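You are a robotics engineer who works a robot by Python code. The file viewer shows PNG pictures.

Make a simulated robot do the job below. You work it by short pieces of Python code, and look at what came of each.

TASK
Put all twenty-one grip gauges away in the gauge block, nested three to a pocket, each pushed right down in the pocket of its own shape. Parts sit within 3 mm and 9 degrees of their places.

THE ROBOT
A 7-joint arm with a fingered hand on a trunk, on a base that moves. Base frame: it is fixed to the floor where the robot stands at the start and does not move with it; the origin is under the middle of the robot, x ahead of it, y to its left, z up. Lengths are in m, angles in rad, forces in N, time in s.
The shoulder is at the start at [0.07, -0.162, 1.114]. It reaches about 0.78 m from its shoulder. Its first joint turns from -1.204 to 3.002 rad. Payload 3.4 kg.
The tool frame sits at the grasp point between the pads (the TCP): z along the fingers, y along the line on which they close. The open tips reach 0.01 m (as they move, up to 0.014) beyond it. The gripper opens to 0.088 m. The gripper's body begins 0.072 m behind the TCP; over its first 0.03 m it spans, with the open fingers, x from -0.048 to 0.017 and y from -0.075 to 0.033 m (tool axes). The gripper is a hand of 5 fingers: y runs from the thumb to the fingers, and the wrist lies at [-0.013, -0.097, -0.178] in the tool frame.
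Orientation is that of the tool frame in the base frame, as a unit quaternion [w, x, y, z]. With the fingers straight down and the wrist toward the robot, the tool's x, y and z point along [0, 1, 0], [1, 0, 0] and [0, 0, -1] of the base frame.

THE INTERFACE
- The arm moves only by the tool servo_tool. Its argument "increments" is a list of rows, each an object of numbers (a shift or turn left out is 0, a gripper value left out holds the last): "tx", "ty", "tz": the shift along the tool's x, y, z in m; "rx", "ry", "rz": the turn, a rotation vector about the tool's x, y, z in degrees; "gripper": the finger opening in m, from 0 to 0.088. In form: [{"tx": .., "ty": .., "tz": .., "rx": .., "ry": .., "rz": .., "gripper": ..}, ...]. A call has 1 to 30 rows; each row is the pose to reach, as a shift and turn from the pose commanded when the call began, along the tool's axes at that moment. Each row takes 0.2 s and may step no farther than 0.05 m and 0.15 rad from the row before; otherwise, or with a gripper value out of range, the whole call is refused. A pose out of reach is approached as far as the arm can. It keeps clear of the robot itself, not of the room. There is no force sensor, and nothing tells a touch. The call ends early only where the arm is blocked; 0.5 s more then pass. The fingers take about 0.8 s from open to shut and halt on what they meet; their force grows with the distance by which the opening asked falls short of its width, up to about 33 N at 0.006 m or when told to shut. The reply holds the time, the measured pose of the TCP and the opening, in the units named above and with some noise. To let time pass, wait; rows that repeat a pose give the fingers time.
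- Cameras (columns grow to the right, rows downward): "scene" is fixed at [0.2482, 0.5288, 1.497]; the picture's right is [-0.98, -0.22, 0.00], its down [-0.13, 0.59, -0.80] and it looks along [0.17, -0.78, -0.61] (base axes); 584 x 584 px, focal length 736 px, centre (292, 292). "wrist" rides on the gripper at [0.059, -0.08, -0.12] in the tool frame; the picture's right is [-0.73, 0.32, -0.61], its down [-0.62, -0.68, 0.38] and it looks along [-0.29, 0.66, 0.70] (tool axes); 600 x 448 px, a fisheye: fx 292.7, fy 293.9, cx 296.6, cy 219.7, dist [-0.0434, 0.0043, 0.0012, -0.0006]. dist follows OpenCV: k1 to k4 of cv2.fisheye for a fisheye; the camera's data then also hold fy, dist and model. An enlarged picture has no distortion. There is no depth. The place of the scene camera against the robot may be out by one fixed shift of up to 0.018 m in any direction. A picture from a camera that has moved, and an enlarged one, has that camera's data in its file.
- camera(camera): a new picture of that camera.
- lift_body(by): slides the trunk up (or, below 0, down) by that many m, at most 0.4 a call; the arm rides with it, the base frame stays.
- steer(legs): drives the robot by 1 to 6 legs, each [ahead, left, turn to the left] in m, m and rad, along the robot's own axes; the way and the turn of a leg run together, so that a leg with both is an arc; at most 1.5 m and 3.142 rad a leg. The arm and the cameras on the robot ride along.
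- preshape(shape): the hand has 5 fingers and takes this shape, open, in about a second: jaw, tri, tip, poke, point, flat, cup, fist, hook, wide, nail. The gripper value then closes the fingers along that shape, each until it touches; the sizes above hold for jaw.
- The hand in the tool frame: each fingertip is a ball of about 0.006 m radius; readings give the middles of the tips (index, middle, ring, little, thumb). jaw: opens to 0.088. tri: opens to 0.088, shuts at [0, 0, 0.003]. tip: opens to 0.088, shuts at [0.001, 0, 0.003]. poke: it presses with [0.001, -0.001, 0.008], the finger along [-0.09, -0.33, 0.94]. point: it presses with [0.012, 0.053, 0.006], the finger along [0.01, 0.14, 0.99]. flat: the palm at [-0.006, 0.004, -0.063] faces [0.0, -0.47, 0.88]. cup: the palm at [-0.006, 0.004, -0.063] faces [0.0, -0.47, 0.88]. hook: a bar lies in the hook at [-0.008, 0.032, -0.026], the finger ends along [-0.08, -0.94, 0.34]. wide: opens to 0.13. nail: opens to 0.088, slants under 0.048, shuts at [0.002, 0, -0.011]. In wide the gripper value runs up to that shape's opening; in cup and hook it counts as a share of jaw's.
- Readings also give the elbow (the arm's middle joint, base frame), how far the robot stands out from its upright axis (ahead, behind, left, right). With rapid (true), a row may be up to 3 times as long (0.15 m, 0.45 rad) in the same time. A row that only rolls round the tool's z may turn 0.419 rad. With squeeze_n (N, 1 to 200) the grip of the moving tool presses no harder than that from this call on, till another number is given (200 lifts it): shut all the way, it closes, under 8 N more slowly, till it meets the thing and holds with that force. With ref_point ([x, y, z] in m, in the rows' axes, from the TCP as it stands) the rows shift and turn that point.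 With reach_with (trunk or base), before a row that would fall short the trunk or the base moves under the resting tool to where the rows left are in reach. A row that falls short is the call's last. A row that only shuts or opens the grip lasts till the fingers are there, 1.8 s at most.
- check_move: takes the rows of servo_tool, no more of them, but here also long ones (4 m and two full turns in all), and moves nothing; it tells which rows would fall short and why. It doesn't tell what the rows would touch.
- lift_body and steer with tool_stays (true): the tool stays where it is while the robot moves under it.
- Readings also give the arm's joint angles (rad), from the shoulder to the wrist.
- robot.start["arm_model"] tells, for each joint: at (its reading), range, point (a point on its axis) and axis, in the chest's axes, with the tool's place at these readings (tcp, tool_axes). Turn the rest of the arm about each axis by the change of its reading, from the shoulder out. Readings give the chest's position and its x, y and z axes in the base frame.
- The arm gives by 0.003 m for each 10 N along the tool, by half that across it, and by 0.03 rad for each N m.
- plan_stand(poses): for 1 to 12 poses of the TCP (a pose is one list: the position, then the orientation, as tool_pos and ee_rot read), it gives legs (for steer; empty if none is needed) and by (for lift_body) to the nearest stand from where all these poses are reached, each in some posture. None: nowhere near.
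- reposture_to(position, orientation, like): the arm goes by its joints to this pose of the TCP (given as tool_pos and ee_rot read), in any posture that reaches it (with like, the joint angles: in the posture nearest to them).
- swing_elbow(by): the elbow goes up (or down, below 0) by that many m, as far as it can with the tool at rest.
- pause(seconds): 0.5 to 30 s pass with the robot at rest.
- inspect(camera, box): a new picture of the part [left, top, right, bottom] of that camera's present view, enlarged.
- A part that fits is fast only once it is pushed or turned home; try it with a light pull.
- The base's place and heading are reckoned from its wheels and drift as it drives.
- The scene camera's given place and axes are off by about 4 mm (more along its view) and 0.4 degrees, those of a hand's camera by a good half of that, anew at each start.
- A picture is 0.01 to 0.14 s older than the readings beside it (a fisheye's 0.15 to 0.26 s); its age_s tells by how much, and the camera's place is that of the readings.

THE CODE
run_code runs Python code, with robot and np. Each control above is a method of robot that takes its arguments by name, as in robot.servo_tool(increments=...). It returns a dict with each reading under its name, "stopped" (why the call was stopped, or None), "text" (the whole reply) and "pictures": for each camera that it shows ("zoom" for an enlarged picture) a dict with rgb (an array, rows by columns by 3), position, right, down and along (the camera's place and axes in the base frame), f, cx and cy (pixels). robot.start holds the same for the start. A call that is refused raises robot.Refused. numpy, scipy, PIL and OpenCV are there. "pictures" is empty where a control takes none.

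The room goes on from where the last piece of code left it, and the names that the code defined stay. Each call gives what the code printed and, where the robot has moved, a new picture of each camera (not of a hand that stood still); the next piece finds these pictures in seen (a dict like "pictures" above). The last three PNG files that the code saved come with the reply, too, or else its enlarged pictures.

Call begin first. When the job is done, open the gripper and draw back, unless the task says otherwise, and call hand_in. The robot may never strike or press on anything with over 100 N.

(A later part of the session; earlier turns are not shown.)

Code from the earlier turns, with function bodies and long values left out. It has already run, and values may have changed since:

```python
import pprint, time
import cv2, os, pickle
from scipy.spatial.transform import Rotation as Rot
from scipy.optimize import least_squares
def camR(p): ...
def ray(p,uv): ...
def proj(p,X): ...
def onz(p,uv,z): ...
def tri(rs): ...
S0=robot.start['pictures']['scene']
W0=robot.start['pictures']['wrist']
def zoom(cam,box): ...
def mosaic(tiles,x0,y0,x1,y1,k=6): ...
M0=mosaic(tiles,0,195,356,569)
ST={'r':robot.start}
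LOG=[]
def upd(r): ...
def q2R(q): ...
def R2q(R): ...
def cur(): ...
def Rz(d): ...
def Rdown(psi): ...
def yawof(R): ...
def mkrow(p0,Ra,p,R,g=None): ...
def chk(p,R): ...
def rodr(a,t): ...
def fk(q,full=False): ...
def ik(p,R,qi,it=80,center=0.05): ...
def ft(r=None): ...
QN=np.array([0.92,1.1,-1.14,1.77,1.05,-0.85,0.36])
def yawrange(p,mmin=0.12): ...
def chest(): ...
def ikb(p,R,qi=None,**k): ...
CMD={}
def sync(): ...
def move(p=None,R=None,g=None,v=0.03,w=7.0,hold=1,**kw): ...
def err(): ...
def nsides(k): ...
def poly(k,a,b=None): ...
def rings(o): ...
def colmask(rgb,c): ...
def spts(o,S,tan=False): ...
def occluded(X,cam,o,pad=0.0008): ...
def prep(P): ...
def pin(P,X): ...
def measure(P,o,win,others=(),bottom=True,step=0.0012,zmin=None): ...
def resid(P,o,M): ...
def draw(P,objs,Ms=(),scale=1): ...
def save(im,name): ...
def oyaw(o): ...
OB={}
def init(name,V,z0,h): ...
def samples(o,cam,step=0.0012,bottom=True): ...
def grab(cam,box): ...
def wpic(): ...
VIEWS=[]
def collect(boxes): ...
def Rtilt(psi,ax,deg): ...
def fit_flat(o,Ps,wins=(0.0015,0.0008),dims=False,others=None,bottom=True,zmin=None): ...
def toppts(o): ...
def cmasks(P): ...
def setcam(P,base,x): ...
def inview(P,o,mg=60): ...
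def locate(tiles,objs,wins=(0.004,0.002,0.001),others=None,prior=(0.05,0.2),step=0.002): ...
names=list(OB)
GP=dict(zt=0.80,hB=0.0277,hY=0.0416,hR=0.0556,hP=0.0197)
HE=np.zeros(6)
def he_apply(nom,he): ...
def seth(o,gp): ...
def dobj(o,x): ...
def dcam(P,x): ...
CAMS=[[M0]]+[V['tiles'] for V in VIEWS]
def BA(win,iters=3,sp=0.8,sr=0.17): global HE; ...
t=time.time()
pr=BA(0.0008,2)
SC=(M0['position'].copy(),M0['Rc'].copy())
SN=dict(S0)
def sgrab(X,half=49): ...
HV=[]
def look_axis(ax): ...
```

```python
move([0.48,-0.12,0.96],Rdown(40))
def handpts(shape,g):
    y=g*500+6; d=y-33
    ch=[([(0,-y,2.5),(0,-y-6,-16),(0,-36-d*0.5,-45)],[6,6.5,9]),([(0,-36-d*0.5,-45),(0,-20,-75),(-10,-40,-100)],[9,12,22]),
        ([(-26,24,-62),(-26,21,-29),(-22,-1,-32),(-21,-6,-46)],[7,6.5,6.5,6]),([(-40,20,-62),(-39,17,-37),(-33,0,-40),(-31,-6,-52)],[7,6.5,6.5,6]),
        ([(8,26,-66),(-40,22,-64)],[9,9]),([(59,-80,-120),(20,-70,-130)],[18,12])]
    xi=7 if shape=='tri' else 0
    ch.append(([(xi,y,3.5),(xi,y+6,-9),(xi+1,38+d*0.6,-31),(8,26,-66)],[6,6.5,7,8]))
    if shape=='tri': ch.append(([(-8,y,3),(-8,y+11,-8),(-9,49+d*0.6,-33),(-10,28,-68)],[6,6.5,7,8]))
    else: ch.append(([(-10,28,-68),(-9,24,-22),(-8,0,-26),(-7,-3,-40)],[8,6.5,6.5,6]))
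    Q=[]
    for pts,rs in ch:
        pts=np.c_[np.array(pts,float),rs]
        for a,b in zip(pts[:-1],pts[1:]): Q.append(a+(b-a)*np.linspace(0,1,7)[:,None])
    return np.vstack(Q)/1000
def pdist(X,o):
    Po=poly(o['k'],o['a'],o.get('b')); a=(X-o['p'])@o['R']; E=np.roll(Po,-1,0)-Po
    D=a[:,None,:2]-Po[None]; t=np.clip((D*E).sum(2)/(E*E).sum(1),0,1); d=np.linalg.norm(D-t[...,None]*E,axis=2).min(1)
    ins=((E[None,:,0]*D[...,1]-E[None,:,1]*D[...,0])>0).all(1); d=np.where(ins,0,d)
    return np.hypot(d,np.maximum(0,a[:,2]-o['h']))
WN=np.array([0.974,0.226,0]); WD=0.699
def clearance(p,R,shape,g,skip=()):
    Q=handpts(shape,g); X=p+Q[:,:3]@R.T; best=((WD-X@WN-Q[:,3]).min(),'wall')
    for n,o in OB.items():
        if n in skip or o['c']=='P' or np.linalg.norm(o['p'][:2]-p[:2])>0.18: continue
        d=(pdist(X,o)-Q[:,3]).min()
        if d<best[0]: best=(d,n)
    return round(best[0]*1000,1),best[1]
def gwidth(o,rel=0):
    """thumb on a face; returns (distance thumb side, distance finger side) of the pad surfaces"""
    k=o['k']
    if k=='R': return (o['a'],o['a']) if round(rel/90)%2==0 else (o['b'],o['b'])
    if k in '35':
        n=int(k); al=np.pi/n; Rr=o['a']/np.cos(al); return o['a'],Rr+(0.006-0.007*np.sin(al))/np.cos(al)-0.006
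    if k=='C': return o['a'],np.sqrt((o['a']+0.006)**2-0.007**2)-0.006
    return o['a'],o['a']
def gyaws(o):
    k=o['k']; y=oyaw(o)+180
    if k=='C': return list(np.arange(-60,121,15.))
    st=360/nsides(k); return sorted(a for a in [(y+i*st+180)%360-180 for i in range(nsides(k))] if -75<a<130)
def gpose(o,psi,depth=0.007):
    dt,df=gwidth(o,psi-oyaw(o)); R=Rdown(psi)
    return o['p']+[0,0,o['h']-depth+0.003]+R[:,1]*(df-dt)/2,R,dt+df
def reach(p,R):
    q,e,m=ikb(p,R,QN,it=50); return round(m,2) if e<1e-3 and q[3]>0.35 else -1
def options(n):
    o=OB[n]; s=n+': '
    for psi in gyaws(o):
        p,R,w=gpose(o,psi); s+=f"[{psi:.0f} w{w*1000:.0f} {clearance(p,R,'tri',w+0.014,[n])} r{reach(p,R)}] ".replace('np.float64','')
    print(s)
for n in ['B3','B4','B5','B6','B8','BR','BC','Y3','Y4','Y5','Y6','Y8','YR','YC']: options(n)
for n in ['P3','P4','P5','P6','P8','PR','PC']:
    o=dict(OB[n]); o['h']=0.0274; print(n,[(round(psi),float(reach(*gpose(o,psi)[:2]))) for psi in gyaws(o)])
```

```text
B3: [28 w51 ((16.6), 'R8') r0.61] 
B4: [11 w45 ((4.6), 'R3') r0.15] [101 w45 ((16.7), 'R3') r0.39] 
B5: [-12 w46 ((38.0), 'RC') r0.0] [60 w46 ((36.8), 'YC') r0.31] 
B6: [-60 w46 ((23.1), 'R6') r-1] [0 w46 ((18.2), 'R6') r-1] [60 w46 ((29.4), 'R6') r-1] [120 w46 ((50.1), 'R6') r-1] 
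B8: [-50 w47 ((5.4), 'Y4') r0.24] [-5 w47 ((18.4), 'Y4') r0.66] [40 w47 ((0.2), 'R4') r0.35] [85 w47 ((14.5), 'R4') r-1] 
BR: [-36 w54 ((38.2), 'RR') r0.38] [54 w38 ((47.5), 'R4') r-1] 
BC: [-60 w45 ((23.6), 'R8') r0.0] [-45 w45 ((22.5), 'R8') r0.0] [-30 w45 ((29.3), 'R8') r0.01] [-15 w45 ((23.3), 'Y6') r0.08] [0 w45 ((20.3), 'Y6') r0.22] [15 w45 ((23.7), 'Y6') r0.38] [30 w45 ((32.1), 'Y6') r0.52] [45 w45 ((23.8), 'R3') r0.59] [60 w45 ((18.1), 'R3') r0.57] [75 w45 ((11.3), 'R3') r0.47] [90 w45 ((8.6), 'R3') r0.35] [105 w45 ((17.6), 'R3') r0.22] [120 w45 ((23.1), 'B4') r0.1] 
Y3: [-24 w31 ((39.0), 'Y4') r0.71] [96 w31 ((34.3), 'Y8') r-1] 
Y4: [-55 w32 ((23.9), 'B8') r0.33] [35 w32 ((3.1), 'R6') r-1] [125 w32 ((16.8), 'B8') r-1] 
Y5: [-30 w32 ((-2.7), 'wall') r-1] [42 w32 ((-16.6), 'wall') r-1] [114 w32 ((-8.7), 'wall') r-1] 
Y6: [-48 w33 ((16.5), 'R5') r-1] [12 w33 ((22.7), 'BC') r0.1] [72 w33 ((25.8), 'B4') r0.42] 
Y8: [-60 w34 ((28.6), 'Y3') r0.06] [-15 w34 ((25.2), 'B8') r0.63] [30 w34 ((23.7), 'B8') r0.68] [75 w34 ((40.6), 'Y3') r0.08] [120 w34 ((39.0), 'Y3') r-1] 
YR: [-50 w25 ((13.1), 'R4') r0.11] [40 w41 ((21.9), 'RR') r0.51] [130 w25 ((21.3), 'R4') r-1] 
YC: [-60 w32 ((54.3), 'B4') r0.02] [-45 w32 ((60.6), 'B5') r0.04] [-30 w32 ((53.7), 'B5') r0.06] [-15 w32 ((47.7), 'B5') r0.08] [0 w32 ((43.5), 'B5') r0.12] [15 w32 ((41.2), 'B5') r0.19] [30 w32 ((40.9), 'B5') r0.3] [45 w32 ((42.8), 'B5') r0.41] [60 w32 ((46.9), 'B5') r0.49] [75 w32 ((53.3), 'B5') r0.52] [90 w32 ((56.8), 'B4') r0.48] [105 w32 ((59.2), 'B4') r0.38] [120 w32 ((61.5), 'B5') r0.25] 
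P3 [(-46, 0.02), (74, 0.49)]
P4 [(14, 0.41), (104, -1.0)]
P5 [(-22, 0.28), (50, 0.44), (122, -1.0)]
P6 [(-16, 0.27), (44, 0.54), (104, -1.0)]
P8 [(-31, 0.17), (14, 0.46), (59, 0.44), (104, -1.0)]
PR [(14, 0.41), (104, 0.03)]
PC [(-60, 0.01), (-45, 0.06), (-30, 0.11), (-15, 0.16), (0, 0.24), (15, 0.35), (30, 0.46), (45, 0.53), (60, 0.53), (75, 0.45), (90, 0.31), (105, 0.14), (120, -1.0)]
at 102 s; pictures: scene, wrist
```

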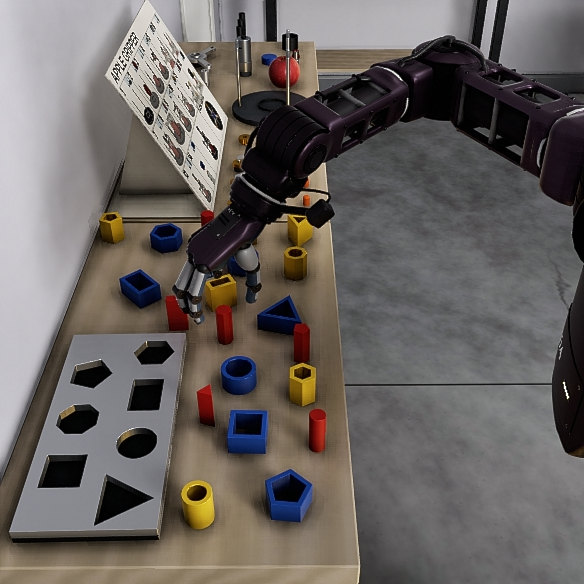

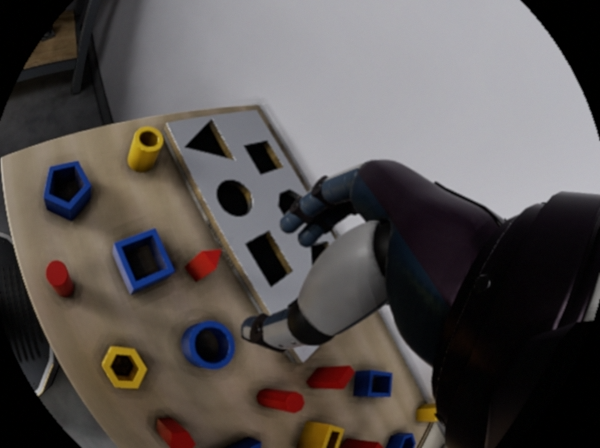

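```python
TOOLCAM=None
def handocc(X,cam,pad=0.0015):
    pm,Rm=cur(); r=ST['r']; F=np.array(r['fingertips']); g=(F[0,1]-F[4,1])-0.012
    Q=handpts(r['shape'] if r['shape'] in('tri','tip') else 'tip',g); Q=Q[Q[:,2]>-0.095]; Cn=pm+(Q[:,:3]+[0,(F[0,1]+F[4,1])/2,0])@Rm.T
    D=X-cam; L=np.linalg.norm(D,axis=1); D=D/L[:,None]; t=(Cn-cam)@D.T
    d2=((Cn-cam)**2).sum(1)[:,None]-t**2
    return ((d2<(Q[:,3:4]+pad)**2)&(t<L[None]+0.004)).any(0)
def meas2(P,o,win,others,**k):
    M=measure(P,o,win,others,**k)
    if not M: return None
    ok=~handocc(spts(o,M['S']),P['position'])
    if ok.sum()<6: return None
    for key in('S','m','n','wt'): M[key]=M[key][ok]
    return M
WF=dict(W0)
def wbox(Xs,mg=8,minw=100):
    """box in the fisheye picture around world points"""
    pm,Rm=cur(); u=proj(W0,(np.asarray(Xs)-pm)@Rm@q2R(robot.start['ee_rot']).T+robot.start['tool_pos'])
    lo,hi=u.min(0)-mg,u.max(0)+mg; c=(lo+hi)/2; h=min(max((hi-lo).max(),minw)/2,120)
    c=np.clip(c,[h+1,h+1],[599-h,447-h]); return [c[0]-h,c[1]-h,c[0]+h,c[1]+h]
def corners(o):
    Po,_=rings(o); return np.vstack([np.c_[Po,np.full(len(Po),z)] for z in(0,o['h'])])@o['R'].T+o['p']
def wgrab(box):
    P=grab('wrist',box); P['position'],P['Rc']=he_apply(P['nom'],HE); return P
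def tilt(o): return np.degrees(o['R'][:2,2])
def desc(o): return f"{o['name']} p={np.round(o['p']*1000,2)} yaw={oyaw(o):.2f} tilt={np.round(tilt(o),2)}"
LAST={}
def shots(o,extra=True):
    Ps=sgrab(o['p']+[0,0,o['h']/2]); Pw=[wgrab(wbox(corners(o),mg=14))]
    if extra: Pw.append(wgrab([125,135,305,315]))
    return Ps,Pw
def est(o,pics=None,wins=(0.003,0.0015,0.0007),extra=True,lm=True,zmin=None,skip=(),show=True,bottom=True):
    Ps,Pw=pics or shots(o,extra); others=list(OB.values()); nomc=he_apply(Pw[0]['nom'],HE); tc=np.array([-0.005,0.028,0.155])
    o0=dict(o)
    for win in wins:
        Mo=[(P,meas2(P,o,win,others,zmin=zmin,step=0.001,bottom=bottom)) for P in [Ps,Pw[0]]]; Mo=[m for m in Mo if m[1]]
        Ml=[(P,q,meas2(P,q,min(win,0.002),others,step=0.002,bottom=False)) for P in Pw for q in others if lm and q is not o and q['name'] not in skip and not q.get('hidden') and inview(P,q)]; Ml=[m for m in Ml if m[2]]
        DL=[(P,spts(q,M['S']),M['m'],M['n'],M['wt']*M['px']*1000) for P,q,M in Ml]
        b=dict(o); base=(Pw[0]['position'].copy(),Pw[0]['Rc'].copy()); cc=b['p']+b['R'][:,2]*b['h']*0.6
        def mk(x):
            oo=dict(b); dR=Rot.from_rotvec(np.radians(x[3:6])).as_matrix(); oo['R']=dR@b['R']; oo['p']=cc+dR@(b['p']-cc)+x[:3]/1000; return oo
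        fs=win*250
        def rob(r): return np.sign(r)*fs*np.sqrt(np.log1p((r/fs)**2))
        def f(x):
            for P in Pw: setcam(P,base,x[6:])
            oo=mk(x); P=Pw[0]
            pr=np.r_[((P['position']+P['Rc']@tc)-(nomc[0]+nomc[1]@tc))*1000/0.8,np.degrees(Rot.from_matrix(P['Rc']@nomc[1].T).as_rotvec())/0.08]*0.5
            return np.concatenate([rob(resid(P,oo,M)) for P,M in Mo]+[0.7*rob(((pin(P,X)-m)*n).sum(1)*w) for P,X,m,n,w in DL]+[pr,0.03*x[:6],[x[5]*(3 if o['k']=='C' else 0)]])
        s=least_squares(f,np.zeros(12),method='lm'); f(s.x); o.update(mk(s.x))
    q=[(len(M['S']),round(float(np.median(np.abs(resid(P,o,M)))),2)) for P,M in Mo]
    ql=[(qq['name'],len(M['S']),round(float(np.median(np.abs(resid(P,qq,M)))),2)) for P,qq,M in Ml]
    P=Pw[0]; dc=((P['position']+P['Rc']@tc)-(nomc[0]+nomc[1]@tc))
    pm,Rm=cur(); LAST.update(Ps=Ps,Pw=Pw,tool=(pm+dc,Rm),Mo=Mo,Ml=Ml,q=q)
    o['inhand']=(Rm.T@(o['p']-pm-dc),Rm.T@o['R'])
    if show: print(desc(o),'fit',q,'lm',sum(x[1] for x in ql),np.round(np.mean([x[2] for x in ql]),2) if ql else None,'dcam',np.round(dc*1000,1),'inhand',np.round(o['inhand'][0]*1000,1))
    return q
def pic(objs,name='v.png'):
    ims=[draw(P,objs,[M for Q,M in LAST['Mo'] if Q is P]) for P in [LAST['Ps'],LAST['Pw'][0]]]
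    ims[0]=np.pad(ims[0],((0,600-ims[0].shape[0]),(0,0),(0,0))); save(np.hstack(ims),name)
def settle(s=0.5): return upd(robot.pause(seconds=s))
o=OB['BC']; p,R,w=gpose(o,30)
move([p[0],p[1],0.90],R,g=w+0.016); settle()
move(p+[0,0,0.022],v=0.015); settle(); print(err(),ft())
est(o); pic([o])
```

```text
(array([-1.1,  2. ,  1.2]), array([0.02, 0.26, 0.1 ])) [[  6.6  36.    3.6]
 [ -7.3  37.    2.4]
 [-21.   -5.8 -45.5]
 [-30.8  -6.5 -51.6]
 [  0.1 -36.9   3. ]]
BC p=[ 484.91 -146.84  808.83] yaw=-3.67 tilt=[-23.84 -12.33] fit [(20, 0.16)] lm 227 0.08 dcam [-0.6  0.1  0.3] inhand [ 2.  10.9 39.2]
at 106 s; pictures: scene, wrist, v.png
```

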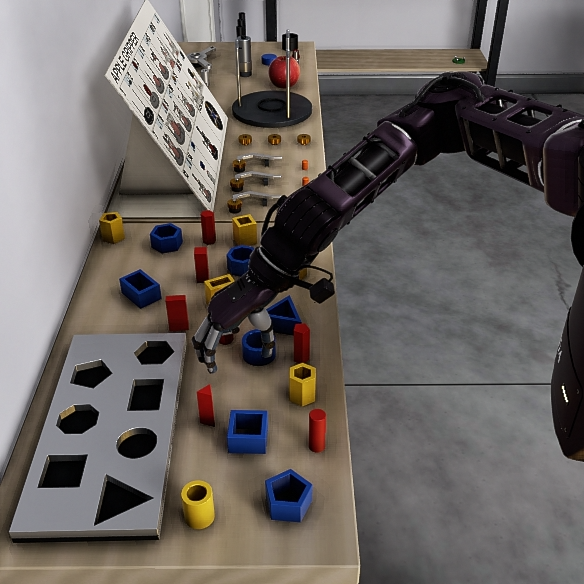

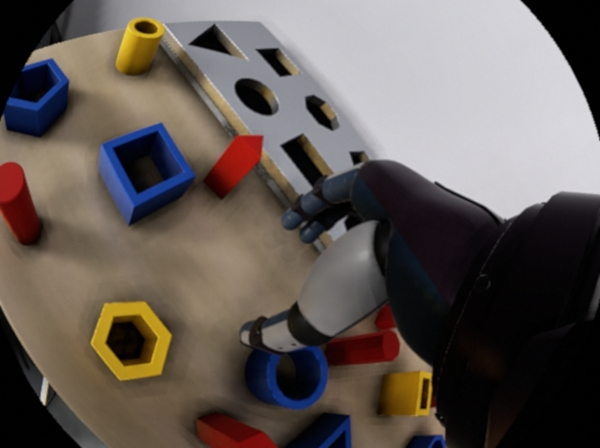

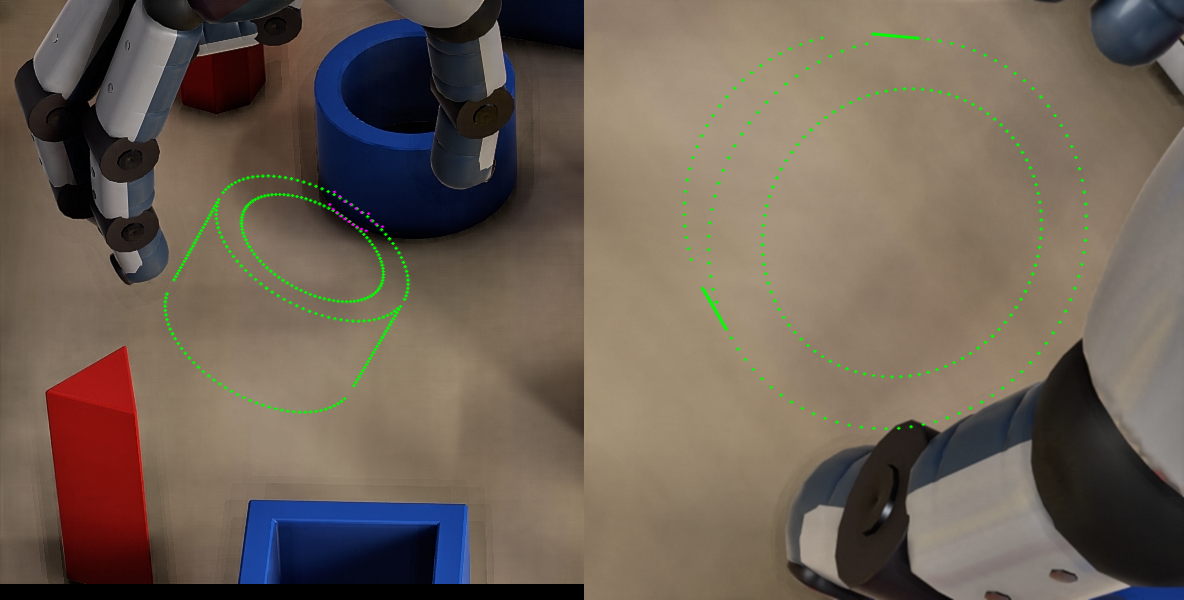

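```python
for L in LOG[-9:]:
    print(L['clock'],L['tool_pos'],L['ee_rot'],L['joint angles'],L['chest position'],L['gripper_width'],L.get('stopped'))
print(CMD, p, ST['r']['text'])
print([k for k in LOG[-2]])
for f in sorted(os.listdir('pics'))[-12:]: print(f)
```

```text
94.0 [0.4502, -0.1216, 1.0006] [-0.249, 0.566, 0.764, 0.186] [1.381, 1.213, -1.347, 2.107, 1.613, -0.773, 0.778] [0.0013, -0.0023, 1.1376] 0.0561 None
94.5 [0.4501, -0.1216, 1.0006] [-0.249, 0.566, 0.764, 0.186] [1.381, 1.213, -1.347, 2.107, 1.613, -0.775, 0.778] [0.0013, -0.0023, 1.1376] 0.0561 None
98.6 [0.451, -0.1212, 1.0001] [-0.046, -0.141, 0.94, 0.309] [1.201, 0.901, -1.171, 1.442, 2.594, -1.41, -1.447] [0.0015, -0.0021, 1.1427] 0.0561 None
99.1 [0.451, -0.1212, 1.0001] [-0.047, -0.141, 0.94, 0.308] [1.201, 0.901, -1.169, 1.442, 2.592, -1.41, -1.445] [0.0015, -0.0022, 1.1426] 0.0561 None
102.3 [0.4794, -0.1203, 0.9614] [-0.001, 0.424, 0.906, 0.001] [1.564, 0.993, -1.573, 2.061, 1.297, -0.972, 0.454] [0.0015, -0.002, 1.1431] 0.0561 None
103.7 [0.476, -0.1557, 0.9019] [-0.002, 0.499, 0.866, 0.0] [1.487, 1.075, -1.681, 2.091, 1.065, -0.887, 0.663] [0.0, -0.0029, 1.1374] 0.0614 None
104.2 [0.4765, -0.1556, 0.9015] [-0.002, 0.499, 0.866, -0.001] [1.487, 1.073, -1.681, 2.089, 1.065, -0.885, 0.66] [0.0001, -0.0027, 1.1374] 0.0614 None
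105.8 [0.4774, -0.1541, 0.8477] [-0.002, 0.499, 0.866, -0.001] [1.351, 1.042, -1.703, 2.028, 0.913, -0.792, 0.707] [0.0001, -0.0027, 1.1373] 0.0614 None
106.3 [0.4773, -0.1541, 0.8478] [-0.002, 0.499, 0.866, -0.001] [1.351, 1.042, -1.703, 2.028, 0.913, -0.792, 0.707] [0.0001, -0.0027, 1.1373] 0.0614 None
{'p': array([ 0.4784, -0.1561,  0.8466]), 'R': array([[-0.5  ,  0.866,  0.   ],
       [ 0.866,  0.5  ,  0.   ],
       [ 0.   , -0.   , -1.   ]])} [ 0.4784 -0.1561  0.8246] clock: 106.3
tool_pos: [0.4773, -0.1541, 0.8478]
ee_rot: [-0.002, 0.499, 0.866, -0.001]
gripper_width: 0.0614
shape: tri
fingertips: [[0.0066, 0.036, 0.0036], [-0.0073, 0.037, 0.0024], [-0.021, -0.0058, -0.0455], [-0.0308, -0.0065, -0.0516], [0.0001, -0.0369, 0.003]]
joint angles: [1.351, 1.042, -1.703, 2.028, 0.913, -0.792, 0.707]
elbow: [0.2479, -0.4126, 1.0962]
trunk travel left (down, up): [-0.626, 0.314]
robot x, y, heading: [0.0013, -0.0041, -0.005]
stands out: [0.537, 0.261, 0.261, 0.482]
chest position: [0.0001, -0.0027, 1.1373]
chest axes: [[1.0, 0.0, -0.0006], [0.0, 1.0, 0.0019], [0.0006, -0.0019, 1.0]]
['stopped', 'clock', 'tool_pos', 'ee_rot', 'gripper_width', 'shape', 'fingertips', 'joint angles', 'elbow', "joints allow a turn about the tool's z of", 'trunk travel left (down, up)', 'robot x, y, heading', 'stands out', 'chest position', 'chest axes']
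176_wrist.json
176_wrist.png
181_zoom.json
181_zoom.png
182_zoom.json
182_zoom.png
183_zoom.json
183_zoom.png
184_scene.json
184_scene.png
184_wrist.json
184_wrist.png
at 106 s; pictures: none, as the robot has not moved
```

```python
move([0.4784,-0.1561,0.96],v=0.015)
move([0.45,-0.2,1.04],Rdown(30)); settle()
def smosaic(x0=0,y0=195,x1=356,y1=569):
    tl=[]
    for y in range(y0,y1-10,92):
        for x in range(x0,x1-20,86):
            tl.append(((x,y),zoom('scene',[x,min(y,486),x+98,min(y,486)+98])))
    P=mosaic(tl,x0,y0,x1,y1); P.pop('F',None); P['position'],P['Rc']=SC[0].copy(),SC[1].copy(); return P
t=time.time(); M1=smosaic(); print(time.time()-t)
c=onz(dict(SN,right=SC[1][:,0],down=SC[1][:,1],along=SC[1][:,2]),(258.5,341),GP['zt']+GP['hB'])
OB['BC'].update(p=np.array([c[0],c[1],GP['zt']]),R=np.eye(3))
for n,o in OB.items():
    oo=dict(o); r=fit_flat(oo,[M1],wins=(0.003,0.0015,0.0008),others=[q for q in OB.values() if q is not o]); print(n,r,np.round((oo['p']-o['p'])*1000,1)[:2],round(oyaw(oo)-oyaw(o),1))
    if n=='BC': o.update(oo); print(desc(o))
save(cv2.resize(draw(M1,OB.values()),None,fx=0.6,fy=0.6,interpolation=cv2.INTER_AREA),'a.png')
```

```text
20.622719287872314
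Y5 (275, 0.048079900847917544) [-0.  -0.1] -0.5
B6 (354, 0.04738043342864624) [-0.  0.] 0.1
R6 (250, 0.03163208835051809) [-0.  0.] 0.7
Y4 (209, 0.03293183468392519) [0. 0.] -0.0
Y3 (310, 0.03618626917312423) [-0.  0.] 0.0
R4 (157, 0.02370514722081024) [ 0.  -0.1] -0.6
B8 (349, 0.06534788128154531) [ 0. -0.] 0.3
Y8 (331, 0.06672595393604872) [-0.  0.] -0.0
BR (392, 0.06064459658899327) [-0. -0.] -0.0
YR (299, 0.06350590256614246) [ 0.  -0.2] 0.2
RR (179, 0.036092454558674186) [-0.1  0. ] -1.3
R8 (294, 0.037851693944405344) [0.1 0. ] 1.8
B3 (300, 0.03777620375931914) [-0.  0.] -0.1
R5 (197, 0.0558188936421832) [0. 0.] -0.9
Y6 (266, 0.058050937510290876) [-0.  -0.1] -0.8
R3 (156, 0.043561722710472026) [-0. -0.] 0.2
B4 (292, 0.0873300057118067) [-0.1 -0.1] 0.2
B5 (276, 0.06293300125688561) [-0.  -0.1] -0.2
P6 (130, 0.05709964226564999) [-0.   0.2] 0.1
P5 (134, 0.039817949587314105) [-0.2  0. ] -0.0
PR (154, 0.14283623532079368) [-0.   0.1] -0.0
P8 (116, 0.130499768061564) [-0.1  0. ] 0.0
P4 (152, 0.07693551509567673) [-0.  -0.1] 0.0
P3 (169, 0.12209128095981638) [ 0.3 -0.1] 0.0
BC (271, 0.07975499823604563) [ 0.3 -1.9] -0.0
BC p=[ 466.85 -215.21  801.23] yaw=-0.00 tilt=[0. 0.]
YC (256, 0.048752163523284195) [0.1 0. ] 0.0
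RC (164, 0.14960137163485832) [-0.1  0. ] -0.0
PC (100, 0.07690730066675652) [-0.1  0.1] -0.0
at 111 s; pictures: scene, wrist, a.png
```

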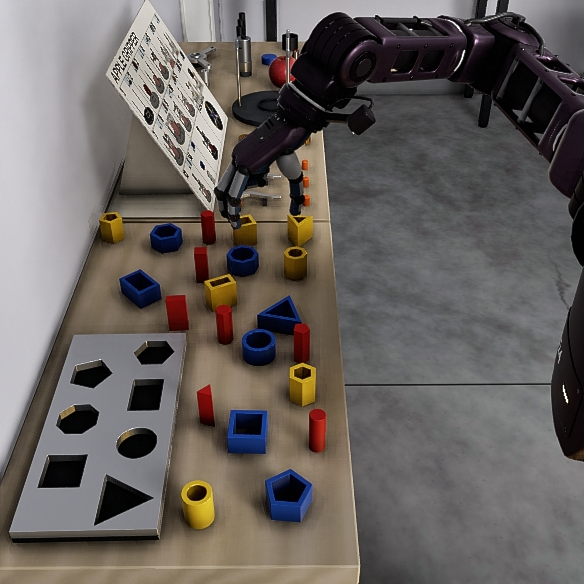

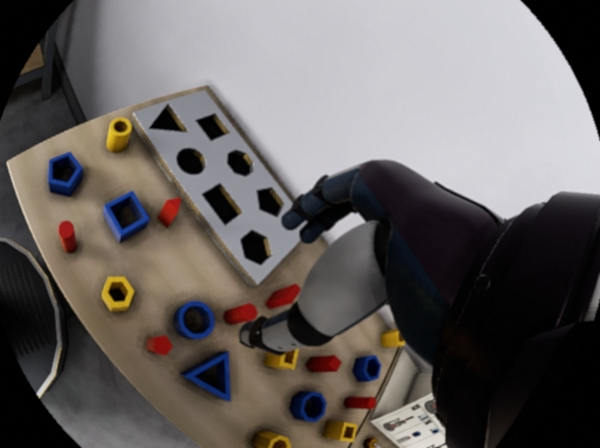

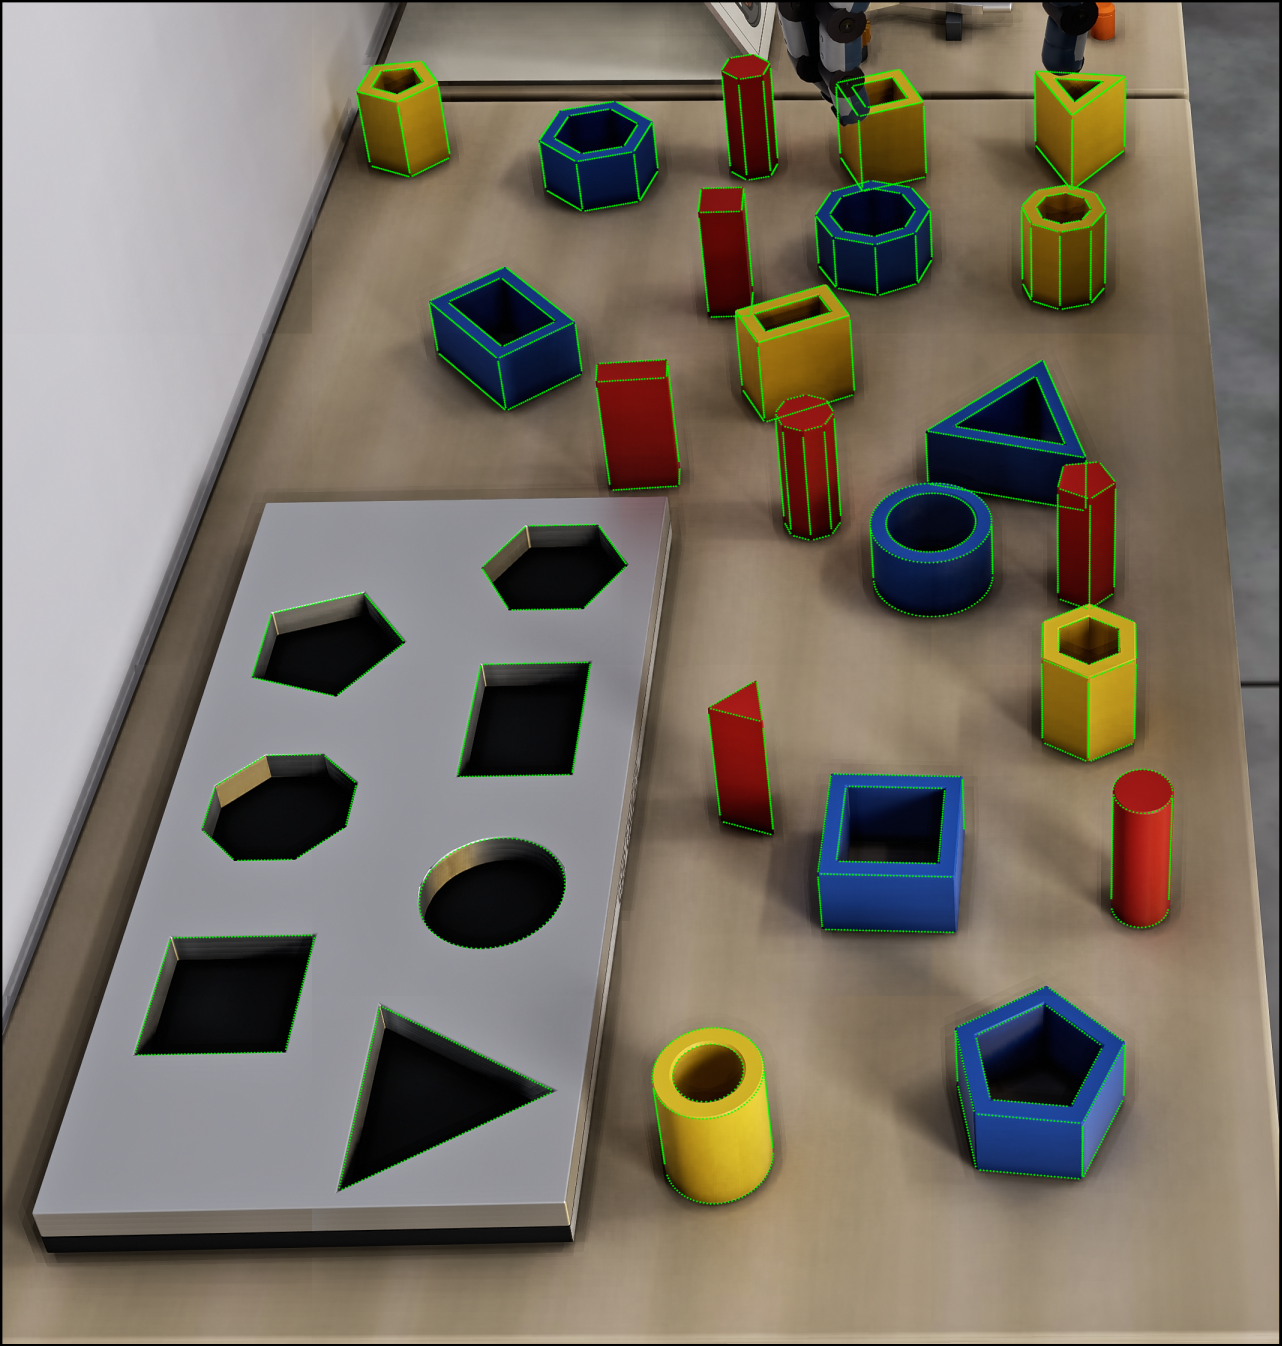

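```python
options('BC')
def check_flat(o,wins=(0.003,0.0015,0.0007)):
    """re-measure a standing part with both cameras; returns shift in mm"""
    oo=dict(o); Ps=sgrab(o['p']+[0,0,o['h']/2]); others=[q for q in OB.values() if q is not o]
    for win in wins:
        M=meas2(Ps,oo,win,others,step=0.001)
        if not M: return None
        b=dict(oo)
        def mk(x): 
            q=dict(b); q['p']=b['p']+np.array([x[0],x[1],0])/1000; q['R']=Rz(x[2])@b['R']; return q
        s=least_squares(lambda x:np.r_[resid(Ps,mk(x),M),0.03*x,x[2]*(3 if o['k']=='C' else 0)],np.zeros(3),loss='cauchy',f_scale=win*250); oo=mk(s.x)
    return oo,len(M['S']),M['tot'],float(np.median(np.abs(s.fun))),Ps
def verify(o,tol=0.002):
    r=check_flat(o)
    if r is None: raise RuntimeError('part not seen '+o['name'])
    oo,n,tot,md,Ps=r; d=(oo['p']-o['p'])*1000
    print('verify',o['name'],n,tot,round(md,2),np.round(d[:2],1),round(oyaw(oo)-oyaw(o),1))
    if n<35 or md>0.2 or np.linalg.norm(d)>tol*1000:
        save(draw(Ps,[o]),'bad.png'); raise RuntimeError('part moved? '+o['name'])
```

```text
BC: [-60 w45 ((3.4), 'B3') r-1] [-45 w45 ((3.2), 'R8') r-1] [-30 w45 ((-0.6), 'R8') r0.02] [-15 w45 ((-6.9), 'R8') r0.14] [0 w45 ((-4.9), 'R8') r0.31] [15 w45 ((2.2), 'R5') r0.46] [30 w45 ((4.9), 'R8') r0.54] [45 w45 ((1.1), 'R8') r0.64] [60 w45 ((4.4), 'R8') r0.56] [75 w45 ((8.1), 'B3') r0.42] [90 w45 ((7.3), 'B3') r0.29] [105 w45 ((9.0), 'B3') r0.17] [120 w45 ((13.4), 'B3') r0.05]
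at 111 s; pictures: none, as the robot has not moved
```

```python
ZSAFE=0.945
def approach(n,psi,extra=0.015,depth=0.007):
    o=OB[n]; p,R,w=gpose(o,psi,depth); cl=clearance(p,R,ST['r']['shape'],w+extra,[n]); print('clear',cl,'reach',reach(p,R))
    if CMD['p'][2]<0.90: move([CMD['p'][0],CMD['p'][1],0.91],v=0.02)
    move([p[0],p[1],0.91],R,g=w+extra)
    move(p+[0,0,0.022],v=0.015); settle(); 
    if abs(ST['r']['gripper_width']-w-extra)>0.005: print('opening',ST['r']['gripper_width'],w+extra)
    verify(o); return p,R,w
o=OB['B8']; p,R,w=approach('B8',-4.8)
oo=dict(o); OB['B8']=oo; est(oo); pic([oo]); OB['B8']=o; print(desc(o)); print(err(),ft()[[0,1,4]],LAST['tool'][0]-CMD['p'])
```

```text
clear (np.float64(18.4), 'Y4') reach 0.65
verify B8 414 435 0.06 [0. 0.] 0.3
B8 p=[ 544.99 -413.16  801.13] yaw=-4.39 tilt=[-0.08  0.09] fit [(419, 0.05), (284, 0.06)] lm 191 0.06 dcam [ 0.6 -0.6  1. ] inhand [-0.5  0.2 45.7]
B8 p=[ 544.9  -413.02  801.23] yaw=-4.78 tilt=[0. 0.]
(array([-0.5,  1. , -0.7]), array([0.01, 0.16, 0.18])) [[  7.5  37.3   3.3]
 [ -7.3  37.    2.4]
 [  0.1 -36.9   3. ]] [0.0001 0.0004 0.0002]
at 116 s; pictures: scene, wrist, v.png
```

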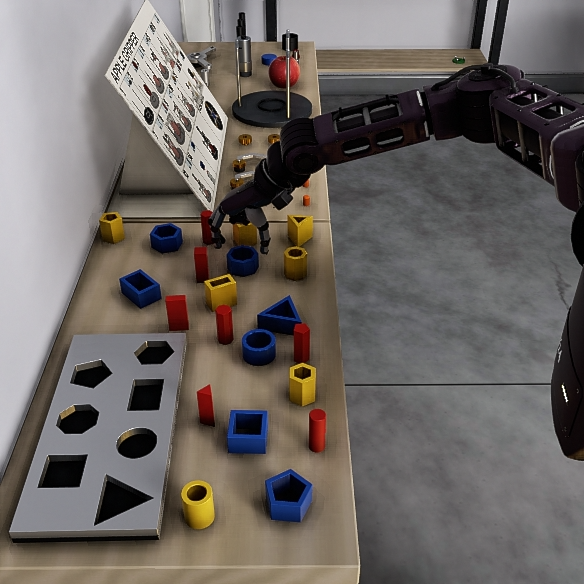

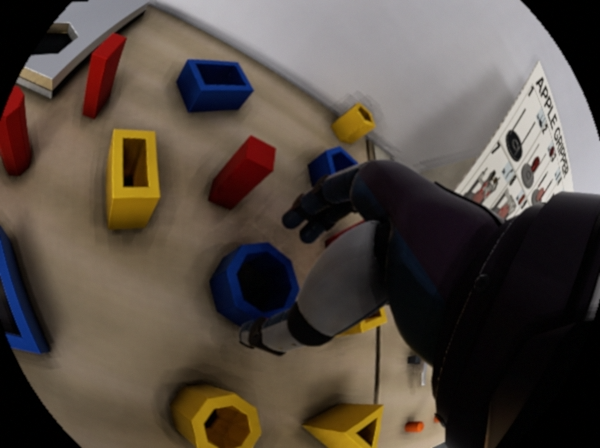

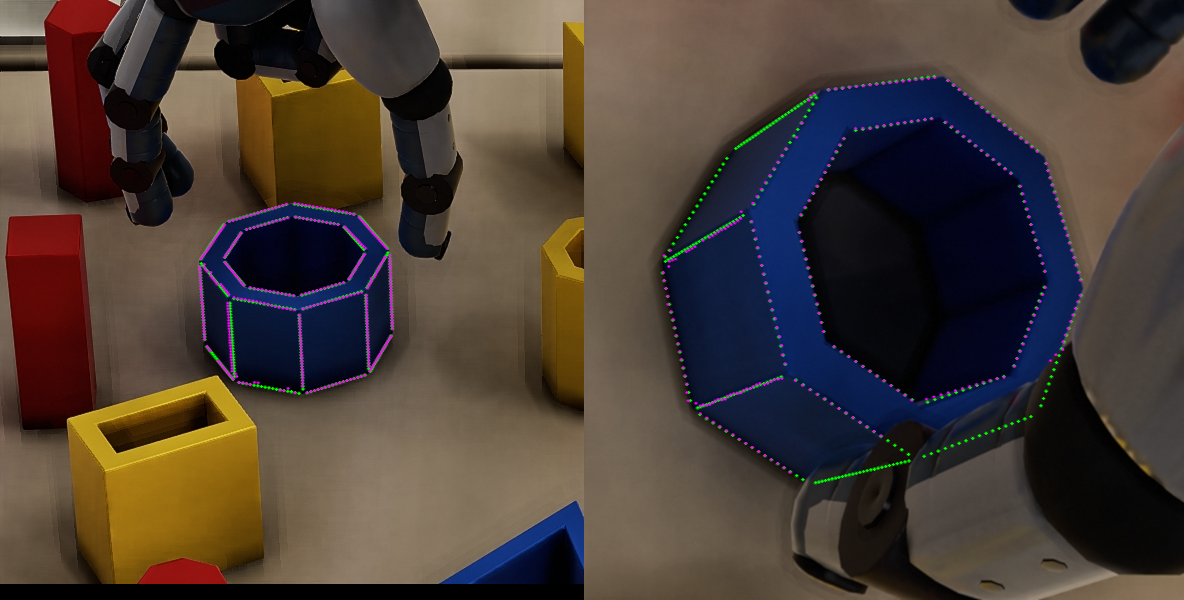

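```python
def close(sq=7):
    r=upd(robot.servo_tool(increments=[{'gripper':0.0}],squeeze_n=sq)); r=upd(robot.servo_tool(increments=[{'gripper':0.0}]*3)); settle()
    print('grip',ST['r']['gripper_width'],ft()[[0,1,4]].tolist())
move(p,v=0.008); close(7)
est(o); pic([o],'a.png')
def predict(o,pa,Ra):
    """carry the held part along with the commanded move from (pa,Ra)"""
    dR=CMD['R']@Ra.T; o['p']=CMD['p']+dR@(o['p']-pa); o['R']=dR@o['R']
def carry(o,p=None,R=None,**k):
    pa,Ra=CMD['p'].copy(),CMD['R'].copy(); move(p,R,**k); predict(o,pa,Ra)
carry(o,CMD['p']+[0,0,0.02],v=0.008); settle(); print('pred',desc(o)); est(o); pic([o],'b.png'); print(ft()[[0,1,4]].tolist())
```

```text
grip 0.0418 [[7.4, 26.8, 3.7], [-6.8, 25.6, 2.0], [-0.3, -28.9, 2.5]]
B8 p=[ 544.33 -413.12  801.25] yaw=-5.56 tilt=[-0.28  0.08] fit [(352, 0.09), (219, 0.07)] lm 161 0.06 dcam [ 0.7 -0.1 -0.2] inhand [-0.6 -2.9 23.1]
pred B8 p=[ 544.33 -413.12  821.25] yaw=-5.56 tilt=[-0.28  0.08]
B8 p=[ 545.23 -413.52  822.16] yaw=-5.88 tilt=[-0.55 -0.23] fit [(371, 0.08), (254, 0.09)] lm 182 0.08 dcam [-0.4  0.5  1.1] inhand [-1.1 -1.3 23.2]
[[7.4, 26.8, 3.7], [-7.0, 25.8, 4.2], [-1.3, -29.2, 2.8]]
at 122 s; pictures: scene, wrist, a.png, b.png
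```

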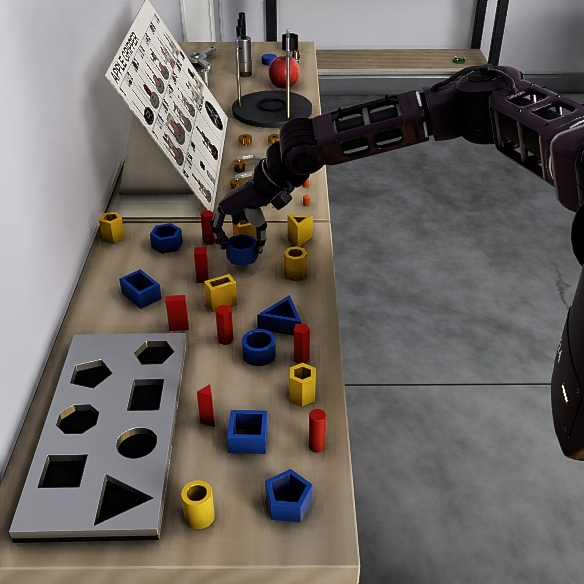

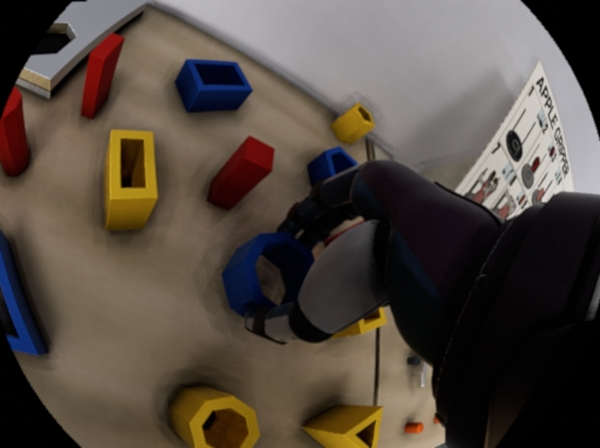

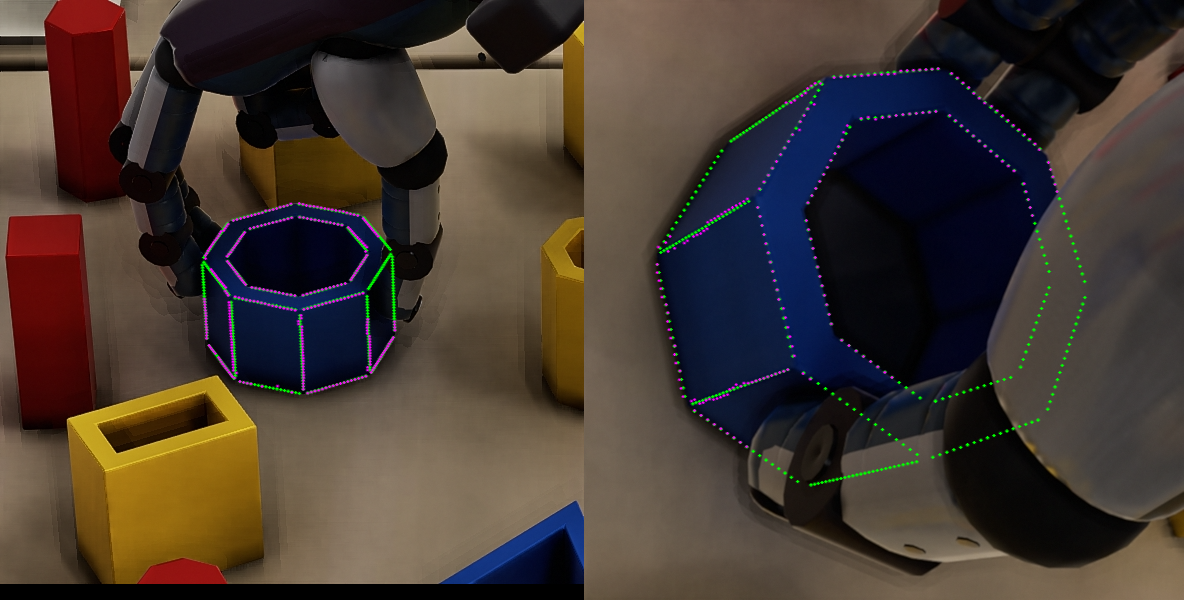

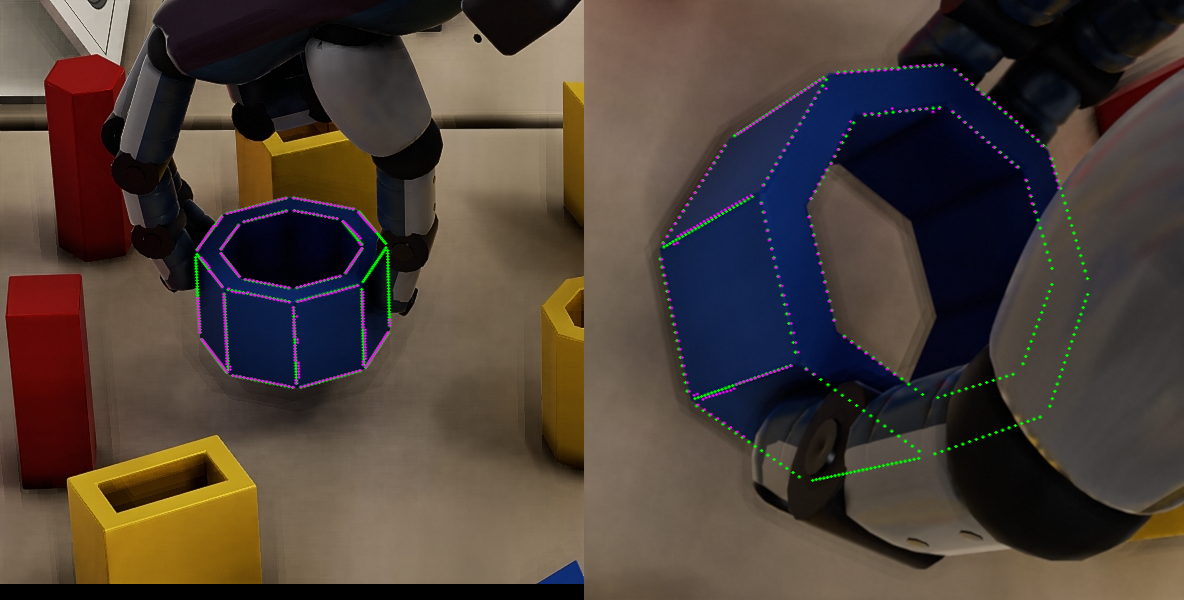

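```python
def symR(o,h,psi_place=None):
    """upright orientation of o matching hole h, nearest to the wanted tool yaw"""
    want=oyaw(o)+(0 if psi_place is None else psi_place-yawof(CMD['R']))
    if o['k']=='C': return Rz(want)
    st=180 if o['k']=='R' else 360/nsides(o['k']); y=oyaw(h); return Rz(y+np.round((want-y)/st)*st)
def toolfor(o,p,R):
    dR=R@o['R'].T; return np.asarray(p)+dR@(CMD['p']-o['p']),dR@CMD['R']
def put(o,p,R,**k): carry(o,*toolfor(o,p,R),**k)
def rim(h): return h['p']+h['R'][:,2]*h['h']
def off(o,h):
    Rt=symR(o,h); d=(o['p']-rim(h))*1000; a=np.degrees(Rot.from_matrix(o['R']@Rt.T).as_rotvec())
    print(f"   off xy={np.round(d[:2],2)} z={d[2]:.2f} rot={np.round(a,2)}"); return d,a
def transport(o,h,psi,hover=0.008,zb=0.885):
    carry(o,CMD['p']+[0,0,max(0,zb-o['p'][2])],v=0.015)
    Rt=symR(o,h,psi); T=rim(h); p,R=toolfor(o,[T[0],T[1],zb],Rt); print('place yaw',round(yawof(R),1),'reach',reach(p,R))
    carry(o,p,R,v=0.025,w=6); put(o,T+[0,0,hover],Rt,v=0.012); settle()
h=OB['P8']; transport(o,h,14); est(o); off(o,h); pic([o,h],'a.png')
put(o,rim(h)+[0,0,0.003],symR(o,h),v=0.004); settle(); est(o); off(o,h)
put(o,rim(h)+[0,0,0.002],symR(o,h),v=0.004); settle(); est(o); off(o,h); pic([o,h],'b.png')
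```

```text
place yaw 14.8 reach 0.4
B8 p=[646.59 -31.72 831.02] yaw=14.77 tilt=[-0.14 -0.27] fit [(374, 0.08), (262, 0.07)] lm 108 0.05 dcam [-0.7  0.6  1. ] inhand [-0.8 -0.2 23.9]
   off xy=[-1.75  0.21] z=8.38 rot=[ 0.27 -0.14  1.03]
B8 p=[648.07 -31.51 824.49] yaw=14.06 tilt=[ 0.47 -0.4 ] fit [(378, 0.07), (260, 0.08)] lm 71 0.05 dcam [-2.1  0.4  0. ] inhand [-0.1 -0.1 23.3]
   off xy=[-0.27  0.42] z=1.85 rot=[0.4  0.47 0.31]
B8 p=[648.48 -32.94 824.73] yaw=13.60 tilt=[-0.34  0.17] fit [(373, 0.07), (260, 0.06)] lm 69 0.07 dcam [-0.3 -0.1  0.7] inhand [-0.1 -1.9 23.1]
   off xy=[ 0.14 -1.01] z=2.09 rot=[-0.17 -0.34 -0.15]
at 134 s; pictures: scene, wrist, a.png, b.png
```

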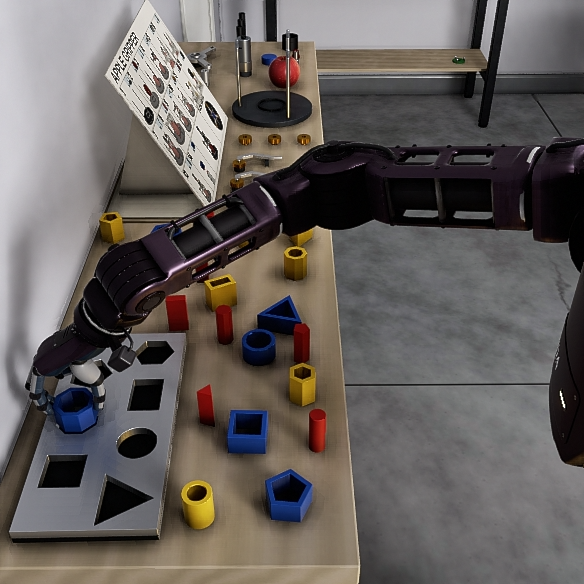

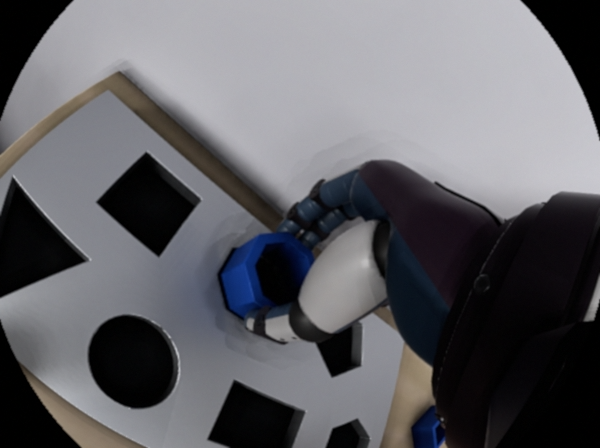

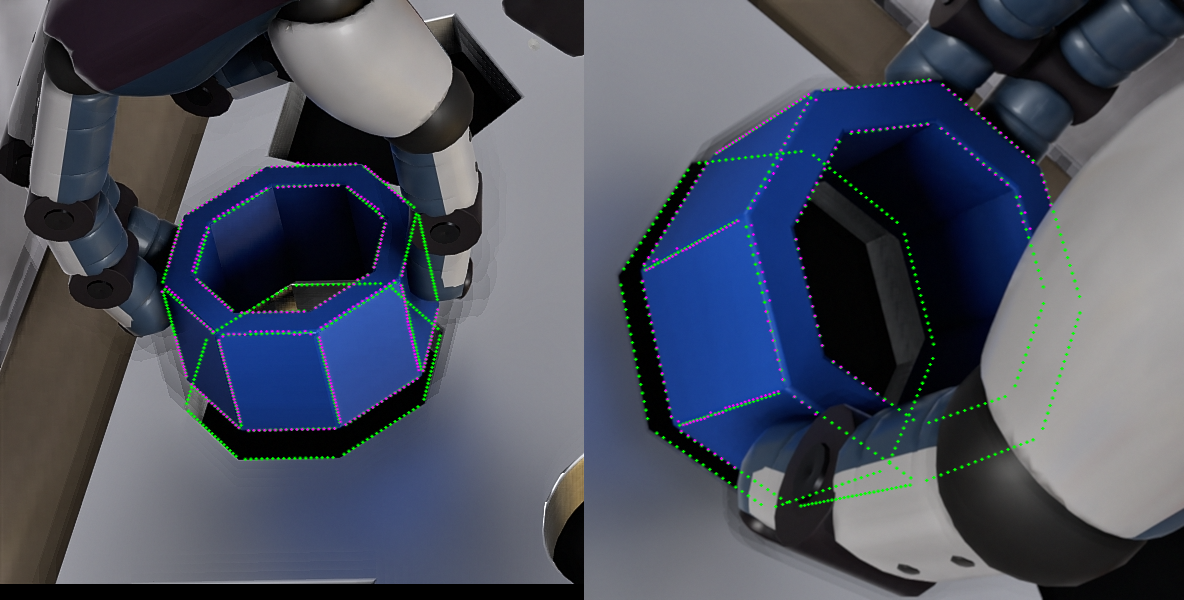

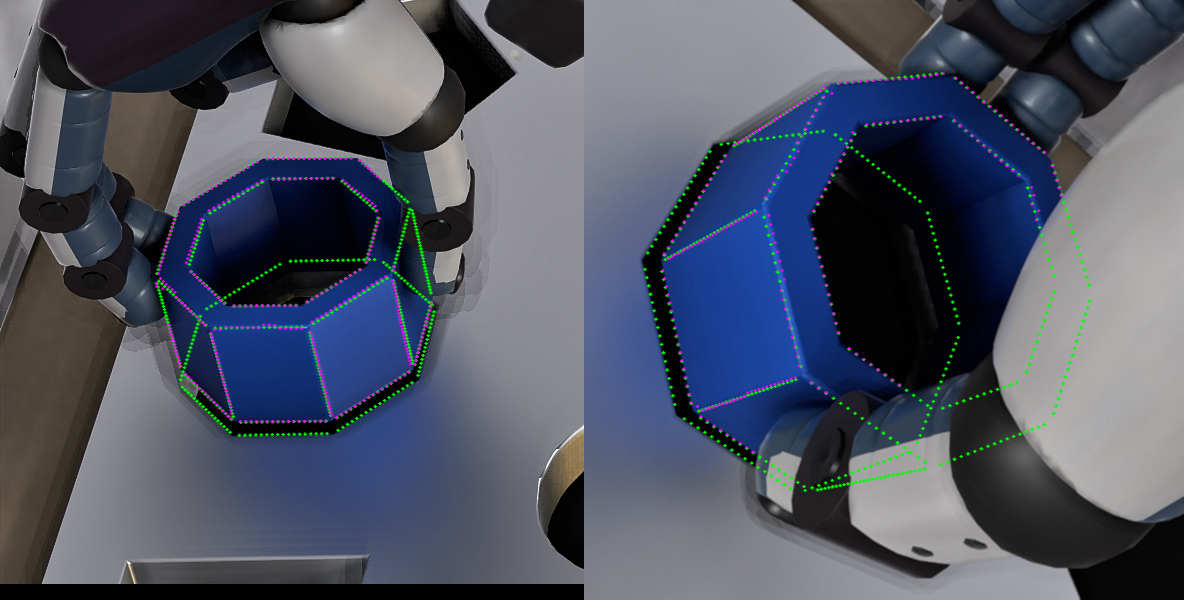

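```python
for i in range(5):
    settle(0.7); t=time.time(); est(o,extra=False); off(o,h); print('   tool-cmd',np.round((LAST['tool'][0]-CMD['p'])*1000,2),ft()[[0,1,4]].tolist(),round(time.time()-t,1))
```

```text
B8 p=[648.73 -33.2  824.28] yaw=13.57 tilt=[-0.39  0.15] fit [(373, 0.06), (259, 0.06)] lm 0 None dcam [-0.  -0.4  0.3] inhand [-0.1 -2.  23.1]
   off xy=[ 0.39 -1.26] z=1.64 rot=[-0.15 -0.39 -0.17]
   tool-cmd [ 0.73 -0.52 -0.49] [[7.4, 26.8, 3.7], [-7.0, 25.8, 4.2], [-0.3, -29.2, 2.9]] 4.5
B8 p=[648.77 -33.24 824.23] yaw=13.61 tilt=[-0.4   0.15] fit [(373, 0.06), (260, 0.06)] lm 0 None dcam [-0.1 -0.5  0.3] inhand [-0.1 -1.9 23.2]
   off xy=[ 0.43 -1.31] z=1.59 rot=[-0.15 -0.4  -0.13]
   tool-cmd [ 0.65 -0.59 -0.47] [[7.4, 26.8, 3.7], [-7.0, 25.8, 4.2], [-0.3, -29.2, 2.9]] 4.4
B8 p=[648.76 -33.25 824.27] yaw=13.62 tilt=[-0.38  0.16] fit [(374, 0.06), (260, 0.05)] lm 0 None dcam [-0.1 -0.5  0.3] inhand [ 0.  -1.9 23.2]
   off xy=[ 0.42 -1.32] z=1.62 rot=[-0.15 -0.38 -0.13]
   tool-cmd [ 0.66 -0.69 -0.45] [[7.4, 26.8, 3.7], [-7.0, 25.8, 4.2], [-0.3, -29.2, 2.9]] 4.1
B8 p=[648.76 -33.24 824.26] yaw=13.64 tilt=[-0.38  0.16] fit [(373, 0.06), (260, 0.05)] lm 0 None dcam [-0.1 -0.5  0.3] inhand [-0.1 -1.9 23.2]
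   off xy=[ 0.42 -1.31] z=1.62 rot=[-0.16 -0.38 -0.11]
   tool-cmd [ 0.67 -0.57 -0.46] [[7.4, 26.8, 3.7], [-7.0, 25.8, 4.2], [-0.3, -29.2, 2.9]] 4.2
B8 p=[648.76 -33.25 824.25] yaw=13.62 tilt=[-0.38  0.17] fit [(374, 0.06), (260, 0.06)] lm 0 None dcam [-0.1 -0.5  0.3] inhand [-0.1 -1.9 23.2]
   off xy=[ 0.42 -1.32] z=1.61 rot=[-0.17 -0.38 -0.12]
   tool-cmd [ 0.66 -0.58 -0.46] [[7.4, 26.8, 3.7], [-7.0, 25.8, 4.2], [-0.3, -29.2, 2.9]] 4.1
at 138 s; pictures: scene, wrist, 255_zoom.png, 257_zoom.png, 258_zoom.png
```

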